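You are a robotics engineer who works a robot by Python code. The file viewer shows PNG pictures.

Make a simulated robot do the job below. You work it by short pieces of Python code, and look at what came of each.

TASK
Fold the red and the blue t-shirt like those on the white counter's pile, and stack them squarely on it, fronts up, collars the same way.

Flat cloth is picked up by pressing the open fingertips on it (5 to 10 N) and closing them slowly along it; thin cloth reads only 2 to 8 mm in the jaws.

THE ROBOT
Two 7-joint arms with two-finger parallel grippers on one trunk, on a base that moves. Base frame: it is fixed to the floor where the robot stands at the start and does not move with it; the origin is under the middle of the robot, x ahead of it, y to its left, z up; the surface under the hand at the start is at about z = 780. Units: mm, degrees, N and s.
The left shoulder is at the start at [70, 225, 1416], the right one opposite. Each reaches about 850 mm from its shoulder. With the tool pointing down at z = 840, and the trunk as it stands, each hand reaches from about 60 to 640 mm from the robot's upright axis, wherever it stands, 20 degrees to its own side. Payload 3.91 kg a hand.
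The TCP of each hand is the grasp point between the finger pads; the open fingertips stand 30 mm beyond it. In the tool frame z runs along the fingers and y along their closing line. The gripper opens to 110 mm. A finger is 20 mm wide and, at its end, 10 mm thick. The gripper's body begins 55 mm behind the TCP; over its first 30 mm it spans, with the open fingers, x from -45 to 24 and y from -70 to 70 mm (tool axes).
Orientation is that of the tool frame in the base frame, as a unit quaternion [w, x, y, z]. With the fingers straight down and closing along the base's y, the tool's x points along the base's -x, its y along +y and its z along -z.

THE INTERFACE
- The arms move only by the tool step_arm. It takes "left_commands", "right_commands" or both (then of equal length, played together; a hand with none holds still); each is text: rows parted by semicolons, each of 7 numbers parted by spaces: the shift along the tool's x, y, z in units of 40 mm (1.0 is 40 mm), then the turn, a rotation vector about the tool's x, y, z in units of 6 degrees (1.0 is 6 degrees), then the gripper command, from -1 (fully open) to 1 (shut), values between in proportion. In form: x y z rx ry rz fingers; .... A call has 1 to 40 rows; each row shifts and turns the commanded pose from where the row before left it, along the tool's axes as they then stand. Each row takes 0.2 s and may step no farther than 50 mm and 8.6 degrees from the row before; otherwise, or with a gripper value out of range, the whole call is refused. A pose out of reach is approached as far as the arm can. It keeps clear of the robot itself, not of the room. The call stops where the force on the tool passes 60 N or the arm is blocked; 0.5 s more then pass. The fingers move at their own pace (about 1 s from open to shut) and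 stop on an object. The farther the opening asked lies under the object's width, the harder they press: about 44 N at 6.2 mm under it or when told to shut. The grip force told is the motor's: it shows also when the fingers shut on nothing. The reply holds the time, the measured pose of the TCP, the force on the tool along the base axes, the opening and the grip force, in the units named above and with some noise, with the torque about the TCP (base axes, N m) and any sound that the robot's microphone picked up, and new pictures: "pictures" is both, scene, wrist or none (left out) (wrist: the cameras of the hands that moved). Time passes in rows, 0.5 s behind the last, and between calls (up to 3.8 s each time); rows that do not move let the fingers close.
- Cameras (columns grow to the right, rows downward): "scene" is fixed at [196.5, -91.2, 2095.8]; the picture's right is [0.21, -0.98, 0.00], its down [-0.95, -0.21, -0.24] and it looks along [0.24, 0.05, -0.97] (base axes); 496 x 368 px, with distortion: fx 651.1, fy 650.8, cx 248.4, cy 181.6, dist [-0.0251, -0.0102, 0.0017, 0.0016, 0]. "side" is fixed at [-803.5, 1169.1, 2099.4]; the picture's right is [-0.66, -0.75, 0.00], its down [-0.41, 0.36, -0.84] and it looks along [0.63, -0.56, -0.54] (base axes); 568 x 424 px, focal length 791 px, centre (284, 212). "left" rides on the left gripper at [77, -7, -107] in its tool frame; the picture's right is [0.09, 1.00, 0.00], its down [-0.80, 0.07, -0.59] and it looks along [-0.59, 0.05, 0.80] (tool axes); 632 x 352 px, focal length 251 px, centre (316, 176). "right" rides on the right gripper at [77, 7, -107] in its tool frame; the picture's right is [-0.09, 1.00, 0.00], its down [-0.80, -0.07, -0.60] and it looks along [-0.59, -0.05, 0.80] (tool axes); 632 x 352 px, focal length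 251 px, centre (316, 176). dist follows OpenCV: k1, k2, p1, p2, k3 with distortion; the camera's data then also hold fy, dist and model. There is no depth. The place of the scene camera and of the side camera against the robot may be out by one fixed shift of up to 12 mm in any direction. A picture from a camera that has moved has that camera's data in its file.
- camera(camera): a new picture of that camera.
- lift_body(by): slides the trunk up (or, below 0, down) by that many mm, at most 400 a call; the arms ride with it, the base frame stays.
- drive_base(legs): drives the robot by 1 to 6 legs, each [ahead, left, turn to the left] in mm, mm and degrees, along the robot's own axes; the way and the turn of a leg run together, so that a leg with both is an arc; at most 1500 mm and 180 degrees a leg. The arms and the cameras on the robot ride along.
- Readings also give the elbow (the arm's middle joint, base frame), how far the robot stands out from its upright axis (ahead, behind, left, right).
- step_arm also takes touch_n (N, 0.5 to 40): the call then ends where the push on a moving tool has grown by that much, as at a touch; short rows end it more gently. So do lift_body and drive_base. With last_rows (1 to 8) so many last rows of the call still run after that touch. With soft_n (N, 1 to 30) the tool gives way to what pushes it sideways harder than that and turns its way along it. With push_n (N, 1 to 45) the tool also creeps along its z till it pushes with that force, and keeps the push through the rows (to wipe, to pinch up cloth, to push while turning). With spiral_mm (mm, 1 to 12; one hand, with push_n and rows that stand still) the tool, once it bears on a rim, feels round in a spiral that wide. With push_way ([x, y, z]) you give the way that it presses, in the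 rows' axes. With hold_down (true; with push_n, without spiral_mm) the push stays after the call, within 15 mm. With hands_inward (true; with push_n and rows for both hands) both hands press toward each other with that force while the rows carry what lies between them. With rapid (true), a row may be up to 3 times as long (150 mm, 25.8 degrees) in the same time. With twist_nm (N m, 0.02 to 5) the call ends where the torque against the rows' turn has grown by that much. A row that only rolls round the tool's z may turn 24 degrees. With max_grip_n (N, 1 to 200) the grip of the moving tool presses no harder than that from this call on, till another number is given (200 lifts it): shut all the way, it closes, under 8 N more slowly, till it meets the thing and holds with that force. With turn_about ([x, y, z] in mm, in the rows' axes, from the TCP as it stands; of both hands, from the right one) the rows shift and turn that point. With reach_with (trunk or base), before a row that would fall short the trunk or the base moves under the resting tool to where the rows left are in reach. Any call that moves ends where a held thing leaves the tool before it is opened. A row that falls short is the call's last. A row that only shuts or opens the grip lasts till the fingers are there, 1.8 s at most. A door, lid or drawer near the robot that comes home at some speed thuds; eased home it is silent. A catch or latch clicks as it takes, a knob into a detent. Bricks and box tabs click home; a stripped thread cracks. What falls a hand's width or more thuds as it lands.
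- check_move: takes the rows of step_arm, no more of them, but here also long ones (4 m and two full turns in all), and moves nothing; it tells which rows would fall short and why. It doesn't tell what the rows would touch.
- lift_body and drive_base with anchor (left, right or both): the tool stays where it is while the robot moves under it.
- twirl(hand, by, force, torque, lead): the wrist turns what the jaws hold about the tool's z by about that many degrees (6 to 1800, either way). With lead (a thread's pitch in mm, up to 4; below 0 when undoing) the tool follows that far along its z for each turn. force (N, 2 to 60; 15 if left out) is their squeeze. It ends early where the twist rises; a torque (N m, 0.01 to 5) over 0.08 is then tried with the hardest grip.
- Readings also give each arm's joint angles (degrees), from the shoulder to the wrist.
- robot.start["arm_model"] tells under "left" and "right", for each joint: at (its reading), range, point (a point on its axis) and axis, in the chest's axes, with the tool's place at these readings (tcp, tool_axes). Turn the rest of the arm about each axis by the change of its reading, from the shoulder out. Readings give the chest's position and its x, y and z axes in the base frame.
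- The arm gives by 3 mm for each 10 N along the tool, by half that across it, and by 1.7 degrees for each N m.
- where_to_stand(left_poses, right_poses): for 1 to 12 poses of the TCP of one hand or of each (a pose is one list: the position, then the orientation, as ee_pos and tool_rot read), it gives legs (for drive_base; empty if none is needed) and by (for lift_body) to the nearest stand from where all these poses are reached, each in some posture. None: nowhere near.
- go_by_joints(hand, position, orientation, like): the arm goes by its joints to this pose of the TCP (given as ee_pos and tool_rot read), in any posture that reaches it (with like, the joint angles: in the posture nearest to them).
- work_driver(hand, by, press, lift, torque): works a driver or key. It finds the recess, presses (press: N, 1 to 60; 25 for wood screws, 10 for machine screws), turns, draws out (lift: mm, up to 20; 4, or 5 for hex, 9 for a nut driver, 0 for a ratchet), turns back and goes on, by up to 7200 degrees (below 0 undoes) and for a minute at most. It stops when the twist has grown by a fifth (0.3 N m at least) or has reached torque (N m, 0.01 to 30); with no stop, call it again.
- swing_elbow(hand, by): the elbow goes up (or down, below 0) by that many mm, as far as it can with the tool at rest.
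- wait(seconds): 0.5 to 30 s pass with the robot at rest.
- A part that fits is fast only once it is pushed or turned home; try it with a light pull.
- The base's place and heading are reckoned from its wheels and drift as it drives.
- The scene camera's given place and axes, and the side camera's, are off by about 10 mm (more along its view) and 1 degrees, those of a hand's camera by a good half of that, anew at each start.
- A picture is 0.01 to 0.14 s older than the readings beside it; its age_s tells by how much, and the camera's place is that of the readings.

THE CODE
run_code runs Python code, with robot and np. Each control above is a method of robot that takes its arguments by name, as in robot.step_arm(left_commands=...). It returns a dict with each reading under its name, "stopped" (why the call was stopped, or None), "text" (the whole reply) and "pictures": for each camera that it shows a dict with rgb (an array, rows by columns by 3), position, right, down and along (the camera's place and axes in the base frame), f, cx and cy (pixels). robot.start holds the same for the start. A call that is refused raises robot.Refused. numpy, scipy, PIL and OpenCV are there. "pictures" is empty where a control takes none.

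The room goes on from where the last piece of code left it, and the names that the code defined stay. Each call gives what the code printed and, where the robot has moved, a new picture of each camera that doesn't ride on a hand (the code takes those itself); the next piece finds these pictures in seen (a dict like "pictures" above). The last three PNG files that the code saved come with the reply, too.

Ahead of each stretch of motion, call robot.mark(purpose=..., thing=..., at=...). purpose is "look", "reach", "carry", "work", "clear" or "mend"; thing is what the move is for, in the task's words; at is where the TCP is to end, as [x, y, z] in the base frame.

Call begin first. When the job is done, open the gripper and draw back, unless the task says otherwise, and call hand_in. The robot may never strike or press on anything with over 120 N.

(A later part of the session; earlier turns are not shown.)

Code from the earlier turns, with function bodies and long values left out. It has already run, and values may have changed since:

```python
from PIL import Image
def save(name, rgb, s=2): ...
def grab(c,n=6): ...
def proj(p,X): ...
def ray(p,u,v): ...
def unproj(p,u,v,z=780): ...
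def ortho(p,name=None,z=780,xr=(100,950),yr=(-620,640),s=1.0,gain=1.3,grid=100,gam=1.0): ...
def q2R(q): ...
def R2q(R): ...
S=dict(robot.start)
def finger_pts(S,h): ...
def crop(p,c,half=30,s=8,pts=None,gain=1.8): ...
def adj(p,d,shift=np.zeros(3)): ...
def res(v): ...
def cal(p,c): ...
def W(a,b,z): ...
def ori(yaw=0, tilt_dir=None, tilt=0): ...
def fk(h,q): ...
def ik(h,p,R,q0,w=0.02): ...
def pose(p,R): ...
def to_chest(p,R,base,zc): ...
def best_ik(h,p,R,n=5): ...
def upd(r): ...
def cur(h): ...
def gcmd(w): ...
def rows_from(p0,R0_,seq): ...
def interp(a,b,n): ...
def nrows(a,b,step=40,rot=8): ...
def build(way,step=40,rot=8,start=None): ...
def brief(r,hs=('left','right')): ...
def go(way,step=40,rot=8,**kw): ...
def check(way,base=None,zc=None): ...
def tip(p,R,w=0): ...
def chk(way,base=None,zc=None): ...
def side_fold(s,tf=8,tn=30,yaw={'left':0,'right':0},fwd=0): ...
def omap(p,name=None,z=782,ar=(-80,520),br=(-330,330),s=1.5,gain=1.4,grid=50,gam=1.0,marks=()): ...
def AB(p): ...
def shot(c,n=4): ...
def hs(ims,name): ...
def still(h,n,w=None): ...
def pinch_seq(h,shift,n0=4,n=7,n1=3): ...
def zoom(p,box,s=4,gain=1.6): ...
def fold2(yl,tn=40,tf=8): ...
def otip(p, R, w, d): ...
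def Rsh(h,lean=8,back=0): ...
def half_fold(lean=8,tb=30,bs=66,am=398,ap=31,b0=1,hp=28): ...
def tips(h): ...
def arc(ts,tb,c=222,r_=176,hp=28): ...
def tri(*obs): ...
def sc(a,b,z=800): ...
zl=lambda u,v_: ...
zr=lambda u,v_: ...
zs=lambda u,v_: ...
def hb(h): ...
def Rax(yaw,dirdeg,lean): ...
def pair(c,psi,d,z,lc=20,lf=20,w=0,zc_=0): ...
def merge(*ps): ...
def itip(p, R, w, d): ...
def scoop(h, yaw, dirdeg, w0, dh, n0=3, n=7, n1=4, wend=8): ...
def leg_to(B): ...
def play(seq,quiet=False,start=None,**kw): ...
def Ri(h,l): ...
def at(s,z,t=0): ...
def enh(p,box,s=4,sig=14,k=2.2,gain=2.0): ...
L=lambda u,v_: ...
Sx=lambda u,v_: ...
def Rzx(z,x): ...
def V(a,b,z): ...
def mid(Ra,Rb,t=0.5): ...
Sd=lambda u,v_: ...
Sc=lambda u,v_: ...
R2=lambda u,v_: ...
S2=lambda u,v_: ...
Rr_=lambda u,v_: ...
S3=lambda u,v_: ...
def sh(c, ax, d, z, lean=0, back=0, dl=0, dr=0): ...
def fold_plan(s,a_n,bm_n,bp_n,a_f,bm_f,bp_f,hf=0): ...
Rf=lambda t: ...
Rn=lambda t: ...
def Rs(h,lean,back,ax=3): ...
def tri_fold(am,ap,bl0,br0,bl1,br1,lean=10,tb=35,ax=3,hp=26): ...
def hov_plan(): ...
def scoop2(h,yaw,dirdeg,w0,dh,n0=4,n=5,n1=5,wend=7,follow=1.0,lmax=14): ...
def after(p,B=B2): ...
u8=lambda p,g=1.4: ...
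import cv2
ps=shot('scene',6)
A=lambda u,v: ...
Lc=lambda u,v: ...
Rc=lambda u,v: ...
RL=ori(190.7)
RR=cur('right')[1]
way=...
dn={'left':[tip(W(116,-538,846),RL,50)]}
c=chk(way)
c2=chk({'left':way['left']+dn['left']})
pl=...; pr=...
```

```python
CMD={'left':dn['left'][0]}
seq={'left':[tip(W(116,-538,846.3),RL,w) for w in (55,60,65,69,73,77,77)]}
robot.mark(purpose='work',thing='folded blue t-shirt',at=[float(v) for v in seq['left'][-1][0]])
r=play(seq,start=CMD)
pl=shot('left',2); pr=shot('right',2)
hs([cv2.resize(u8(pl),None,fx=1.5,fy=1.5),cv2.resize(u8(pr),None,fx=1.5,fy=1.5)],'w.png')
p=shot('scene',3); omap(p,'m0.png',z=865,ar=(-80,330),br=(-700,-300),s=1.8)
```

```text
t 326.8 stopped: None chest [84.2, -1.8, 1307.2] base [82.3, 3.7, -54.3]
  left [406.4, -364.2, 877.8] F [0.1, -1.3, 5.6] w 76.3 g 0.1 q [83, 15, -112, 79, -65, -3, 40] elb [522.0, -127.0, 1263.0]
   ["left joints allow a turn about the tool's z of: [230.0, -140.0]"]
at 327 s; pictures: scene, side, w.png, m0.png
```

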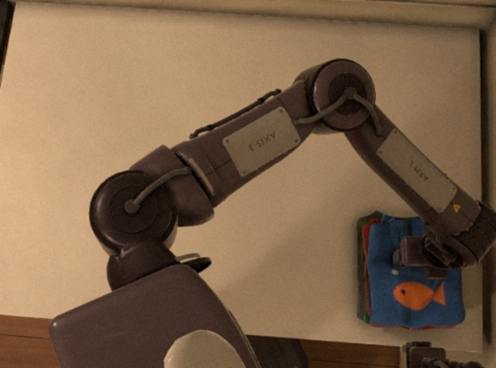

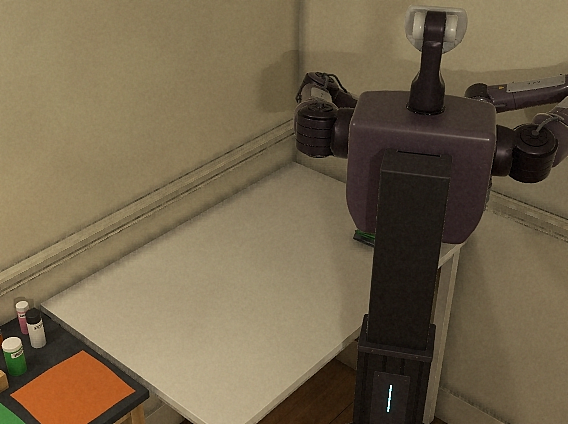

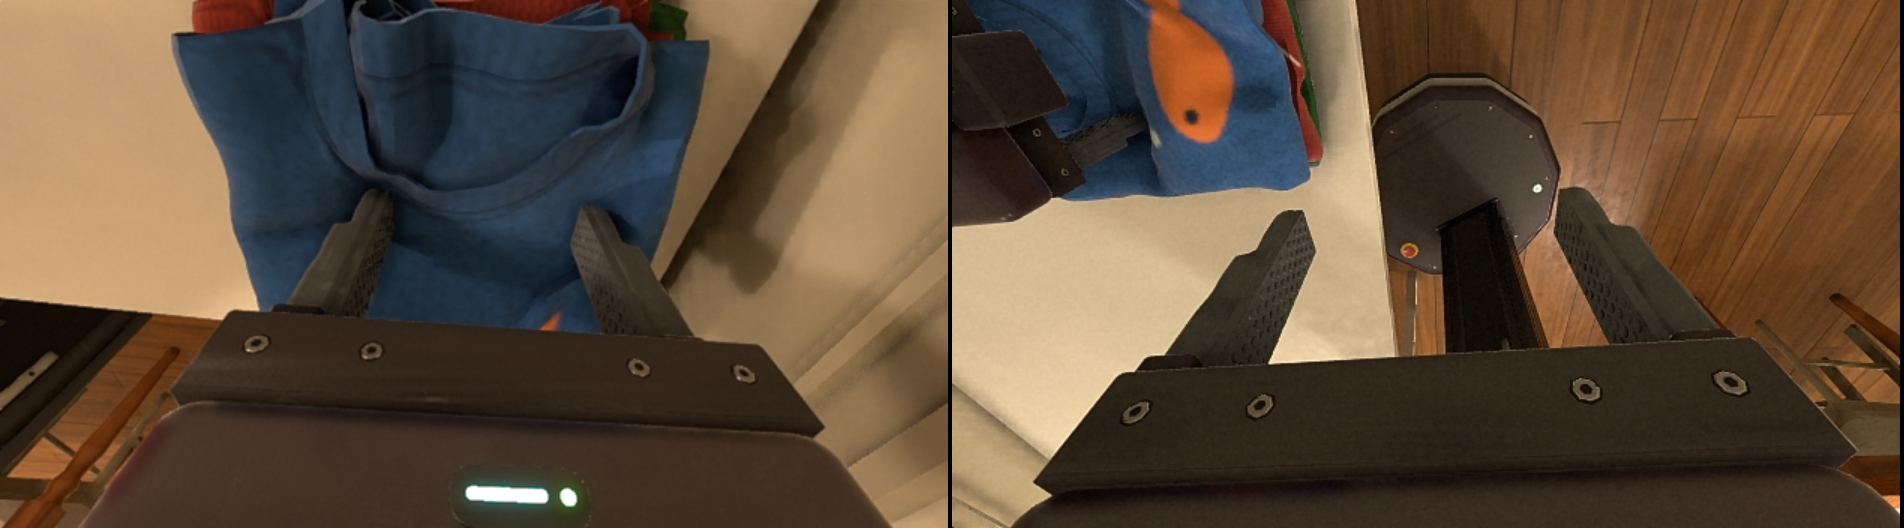

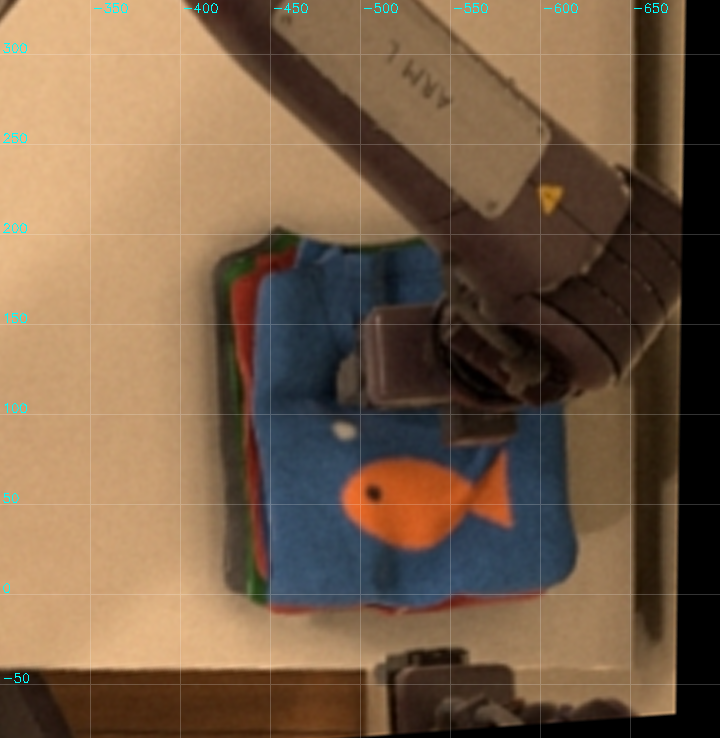

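```python
CMD={'left':seq['left'][-1]}
up={'left':[tip(W(116,-538,880),RL,77),tip(W(108,-537,915),RL,77)]}
robot.mark(purpose='clear',thing='folded blue t-shirt',at=[float(v) for v in up['left'][-1][0]])
r=play(build(up,step=12,rot=4,start=CMD),start=CMD)
ps=shot('scene',6); pl=shot('left',4); pr=shot('right',4)
Image.fromarray(zoom(pl,(130,0,530,230),3,1.8)).save('b.png')
Image.fromarray(zoom(pr,(0,0,320,160),4,1.8)).save('c.png')
omap(ps,'m0.png',z=865,ar=(-80,330),br=(-700,-300),s=1.8)
```

```text
t 328.6 stopped: None chest [84.3, -1.8, 1308.0] base [82.2, 3.7, -54.3]
  left [397.8, -363.1, 944.5] F [1.9, 0.5, -0.6] w 77.0 g 0.0 q [90, 16, -109, 87, -71, 1, 46] elb [530.0, -123.0, 1303.0]
   ["left joints allow a turn about the tool's z of: [240.0, -130.0]"]
at 329 s; pictures: scene, side, b.png, c.png, m0.png
```

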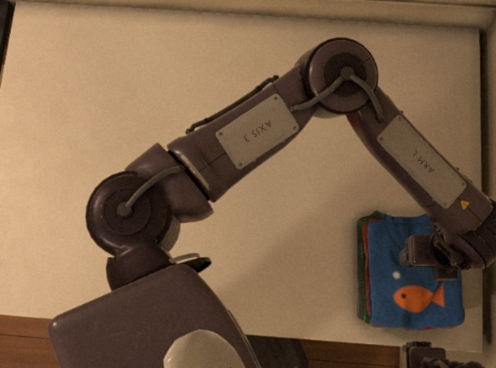

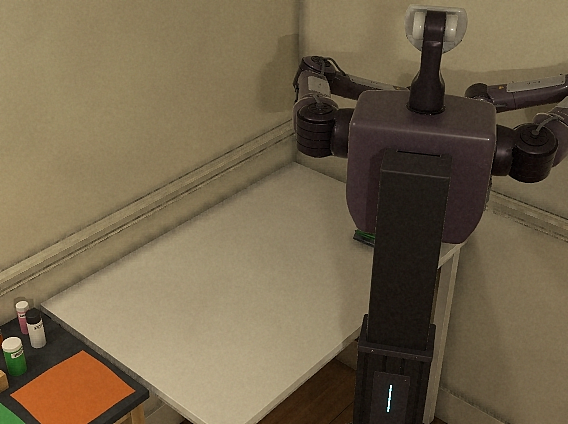

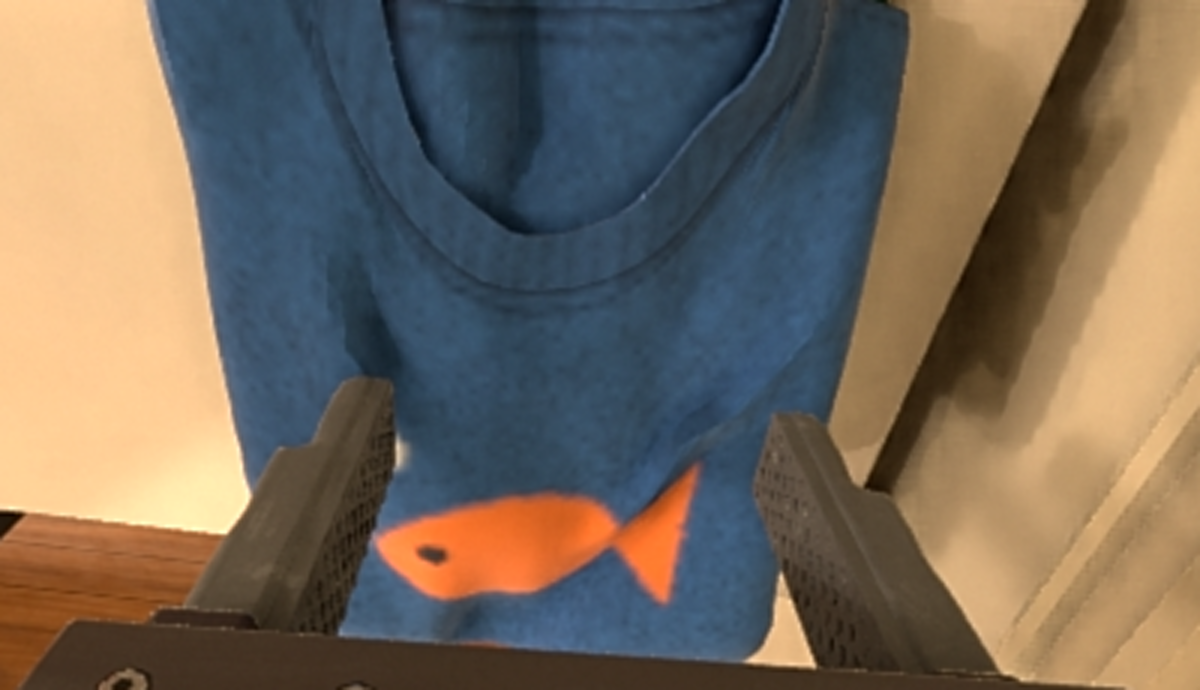

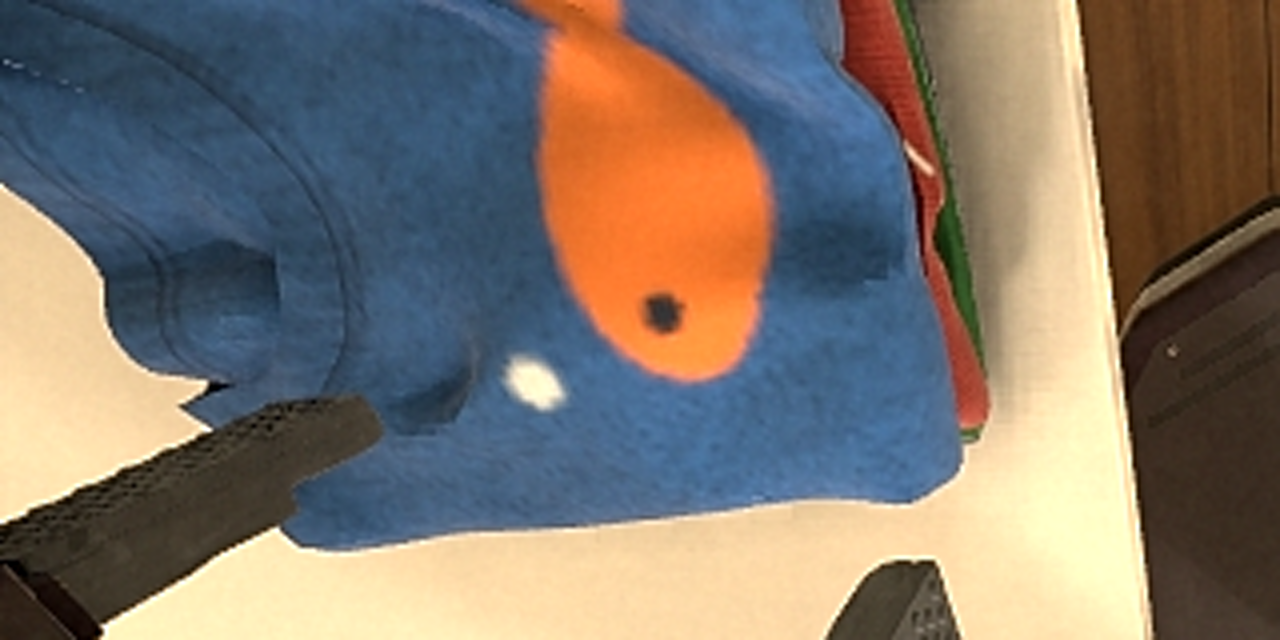

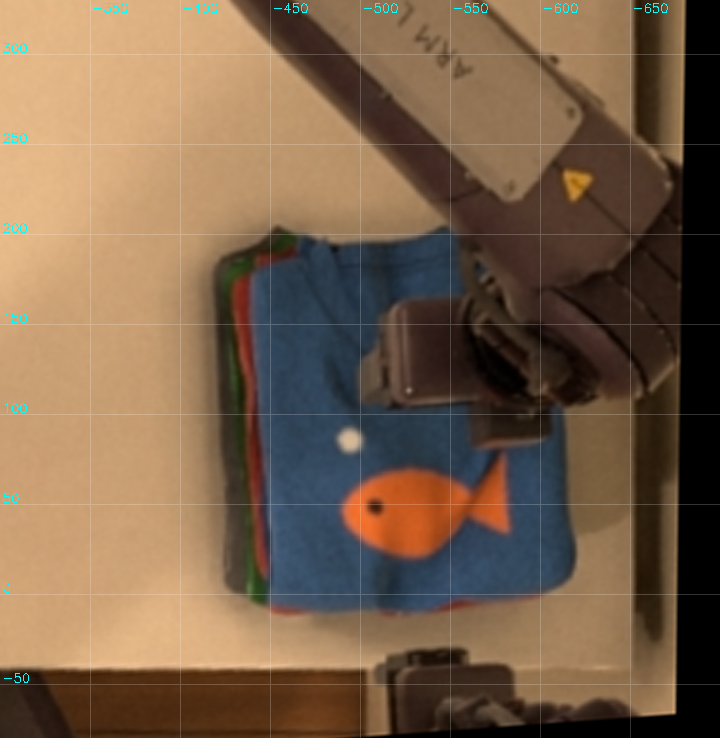

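```python
Lc=lambda u,v:(pl,130+(u+.5)/3-.5,(v+.5)/3-.5)
Rc=lambda u,v:(pr,(u+.5)/4-.5,(v+.5)/4-.5)
def M(u,v,z=865,ar1=330,br1=-300,s=1.8):
    uv=proj(ps,W(ar1-v/s,br1-u/s,z)[None])[0]; return (ps,uv[0],uv[1])
print('eye',tri(Lc(431,553),Rc(662,314)),tri(M(375,507),Lc(431,553),Rc(662,314)))
print('nose',tri(Lc(375,541),Rc(700,381)),tri(M(342,512),Lc(375,541)))
print('bubble',tri(M(350,441),Rc(535,383)))
print('tail root',tri(M(471,498),Lc(616,536)))
print('tail far',tri(M(505,452),Lc(700,462)))
print('tail near',tri(M(511,534),Lc(668,605)))
print('collar front',tri(Lc(530,236),Rc(276,258)))
print('fold corner -b',tri(M(570,585),Lc(762,650)))
print('fold corner +b',tri(M(272,604),Rc(945,485)))
print('shoulder +b',tri(M(254,272),Rc(300,545)))
```

```text
eye (array([  44.8, -503.5,  881.2]), [1.0, 1.0]) (array([  45.7, -503.9,  881.8]), [1.4, 1.4, 1.3])
nose (array([  43.8, -486.4,  877.5]), [0.9, 0.9]) (array([  44.7, -486.4,  879.3]), [0.6, 0.6])
bubble (array([  82.7, -490.3,  881.9]), [0.7, 0.7])
tail root (array([  52.7, -557.8,  873.7]), [1.5, 1.5])
tail far (array([  78.5, -578. ,  868. ]), [1.7, 1.7])
tail near (array([  32.3, -578.2,  878.8]), [1.7, 1.7])
collar front (array([ 135.6, -519.6,  873.9]), [0.7, 0.7])
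fold corner -b (array([   5.2, -617.3,  865.6]), [0.9, 0.9])
fold corner +b (array([  -5.8, -451.2,  862.9]), [0.4, 0.4])
shoulder +b (array([ 179.1, -441.7,  869.5]), [1.6, 1.6])
at 329 s; pictures: none, as the robot has not moved
```

```python
out={'left':[tip(W(125,-490,965),RL,88),tip(W(175,-350,1000),RL,95)]}
c=chk(out); print(c)
if c.startswith('every row'):
    robot.mark(purpose='clear',thing='folded blue t-shirt',at=[float(v) for v in out['left'][-1][0]])
    r=go(out,step=28,rot=6)
    ps=shot('scene',8); pl=shot('left',4); pr=shot('right',4)
    Image.fromarray(zoom(ps,(345,195,485,345),6)).save('a.png')
    hs([cv2.resize(u8(pl),None,fx=1.5,fy=1.5),cv2.resize(u8(pr),None,fx=1.5,fy=1.5)],'w.png')
    omap(ps,'m0.png',z=868,ar=(-80,330),br=(-700,-300),s=1.8)
```

```text
every row is in reach
t 330.9 stopped: None chest [84.7, -0.9, 1308.2] base [82.3, 3.7, -54.3]
  left [438.3, -168.8, 1029.8] F [-0.5, 0.2, -0.2] w 94.0 g 0.1 q [112, 53, -117, 133, -74, 3, 53] elb [599.0, 57.0, 1372.0]
   ["left joints allow a turn about the tool's z of: [230.0, -120.0]"]
at 331 s; pictures: scene, side, a.png, w.png, m0.png
```

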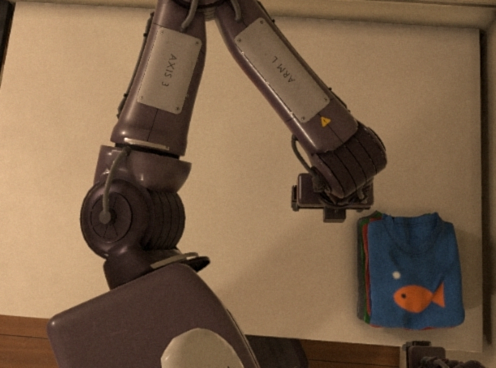

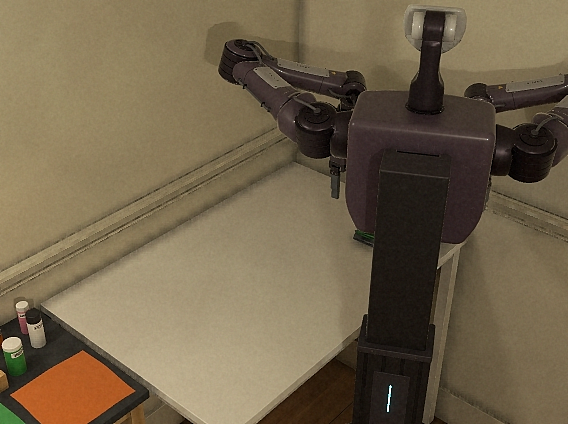

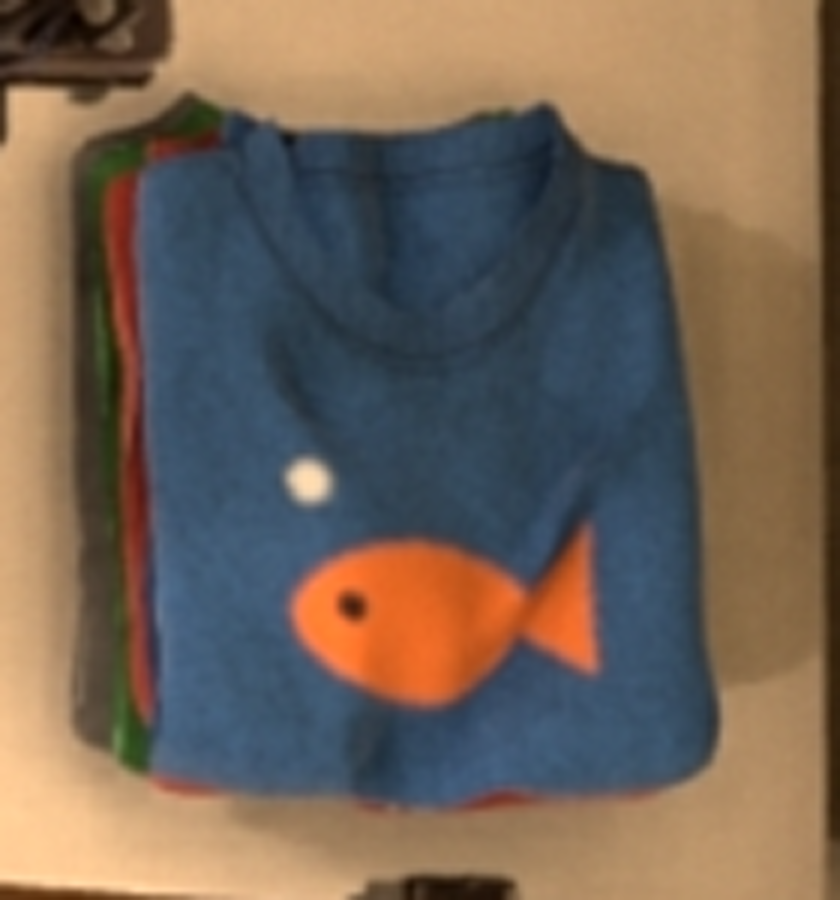

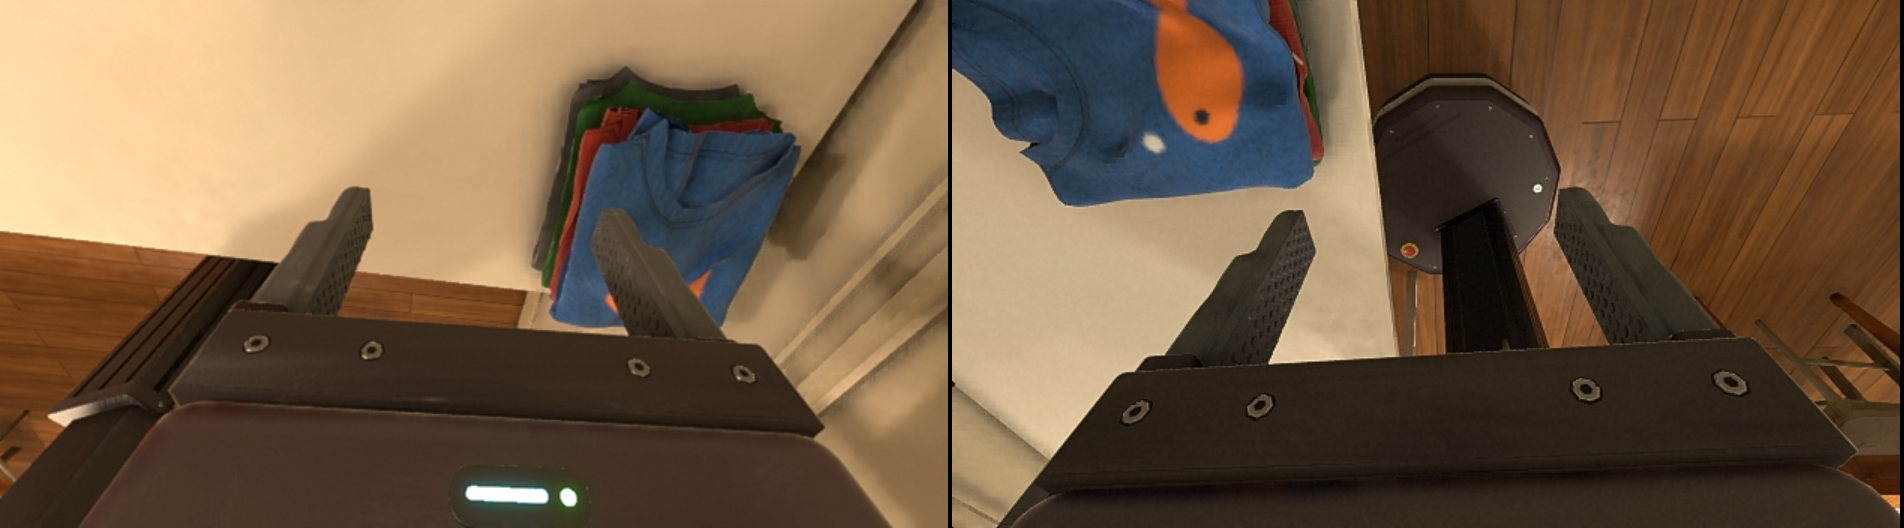

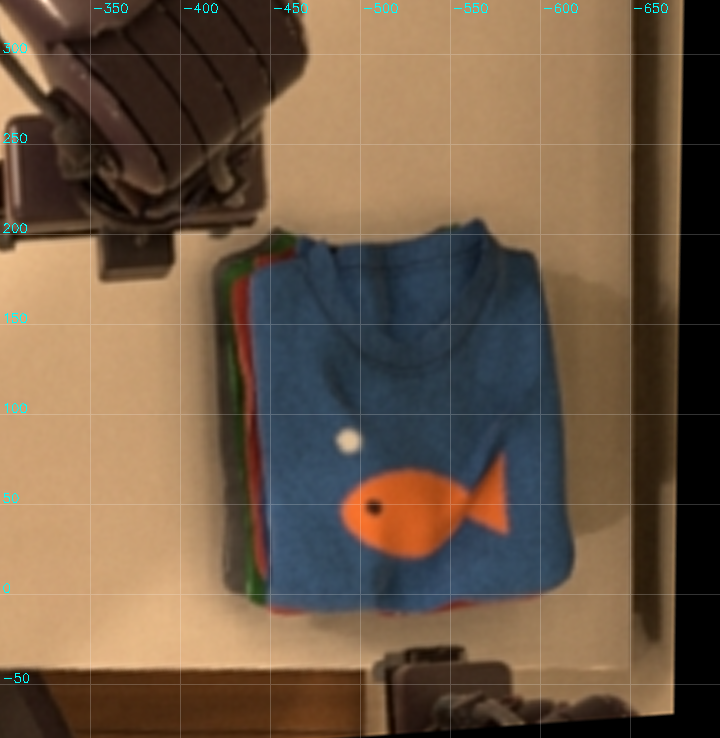

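```python
r=upd(robot.wait(seconds=3)); brief(r)
p2=shot('scene',8)
a=ps['rgb'][200:340,350:475]; b=p2['rgb'][200:340,350:475]
print('max/mean change',np.abs(cv2.GaussianBlur(a-b,(0,0),1)).max().round(1),np.abs(a-b).mean().round(2))
s0=robot.start['pictures']
hs([zoom(s0['scene'],(345,195,485,345),4),zoom(p2,(345,195,485,345),4)],'a.png')
hs([np.asarray(s0['side']['rgb']).astype(np.uint8),np.asarray(robot.camera(camera='side')['pictures']['side']['rgb']).astype(np.uint8)],'b.png')
```

```text
t 333.9 stopped: None chest [84.8, -0.3, 1308.2] base [82.3, 3.7, -54.3]
  left [439.0, -168.2, 1030.1] F [0.7, 1.0, 0.1] w 94.0 g 0.0 q [112, 53, -117, 133, -74, 3, 53] elb [599.0, 58.0, 1372.0]
  right [185.9, -345.0, 1030.0] F [-0.6, 0.2, 0.0] w 95.0 g 0.1 q [110, 36, -114, 130, -71, 5, 26] elb [-53.0, -475.0, 1387.0]
max/mean change 12.2 0.83
at 334 s; pictures: scene, side, a.png, b.png
```

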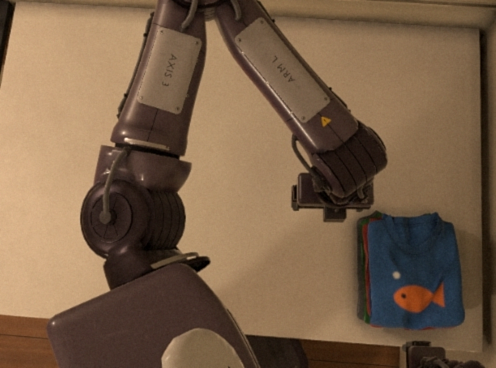

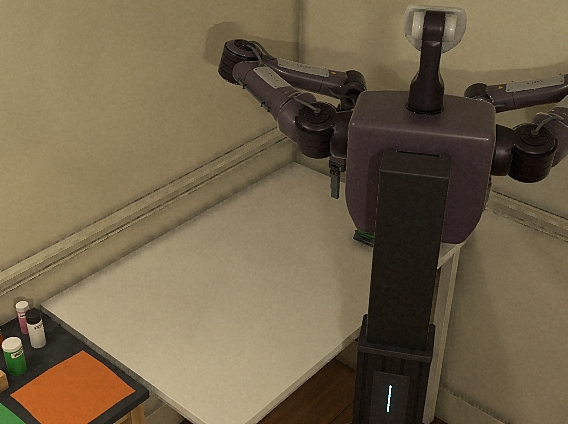

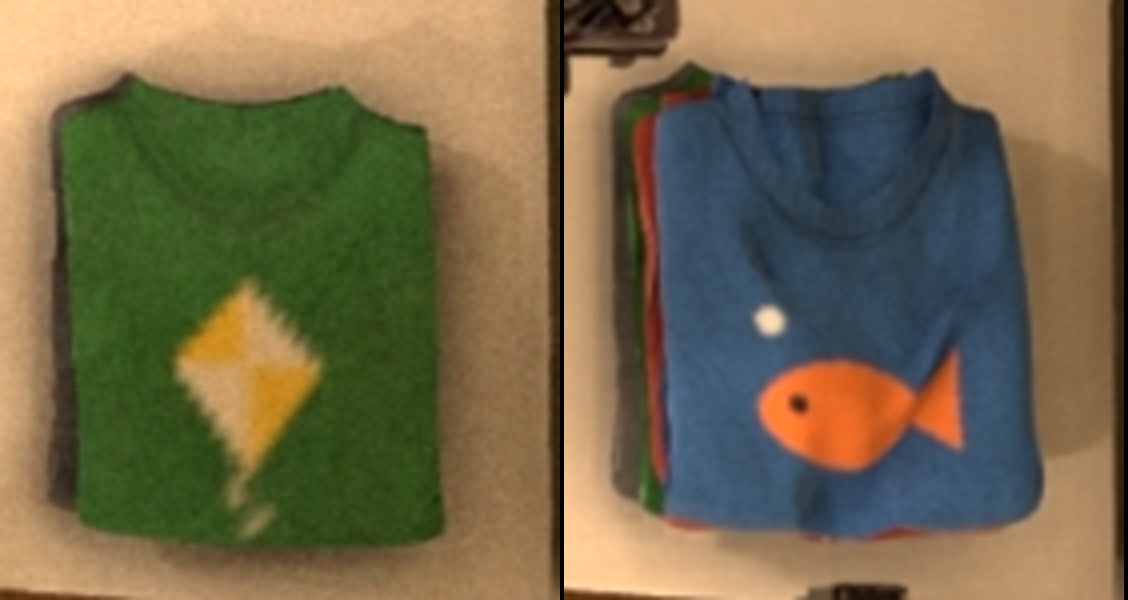

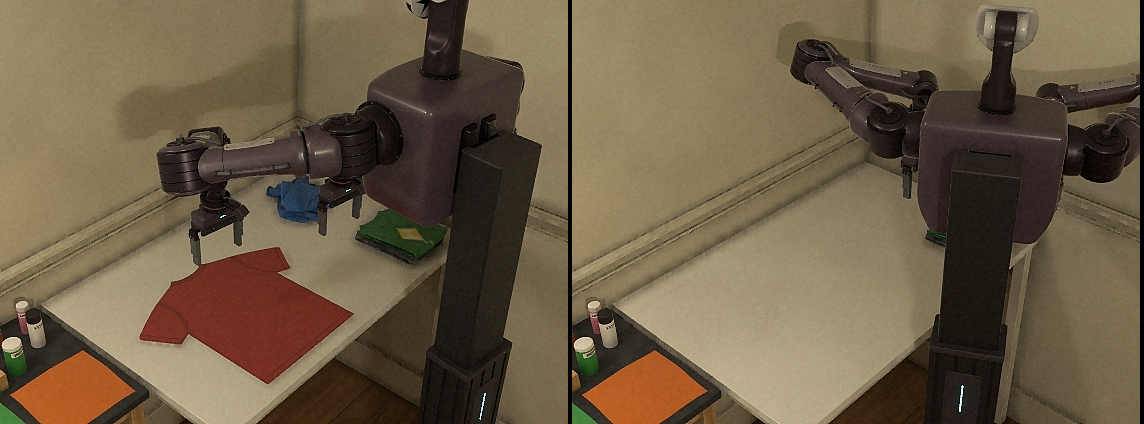

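Request:
hand_in()

```text
Handed in.
```

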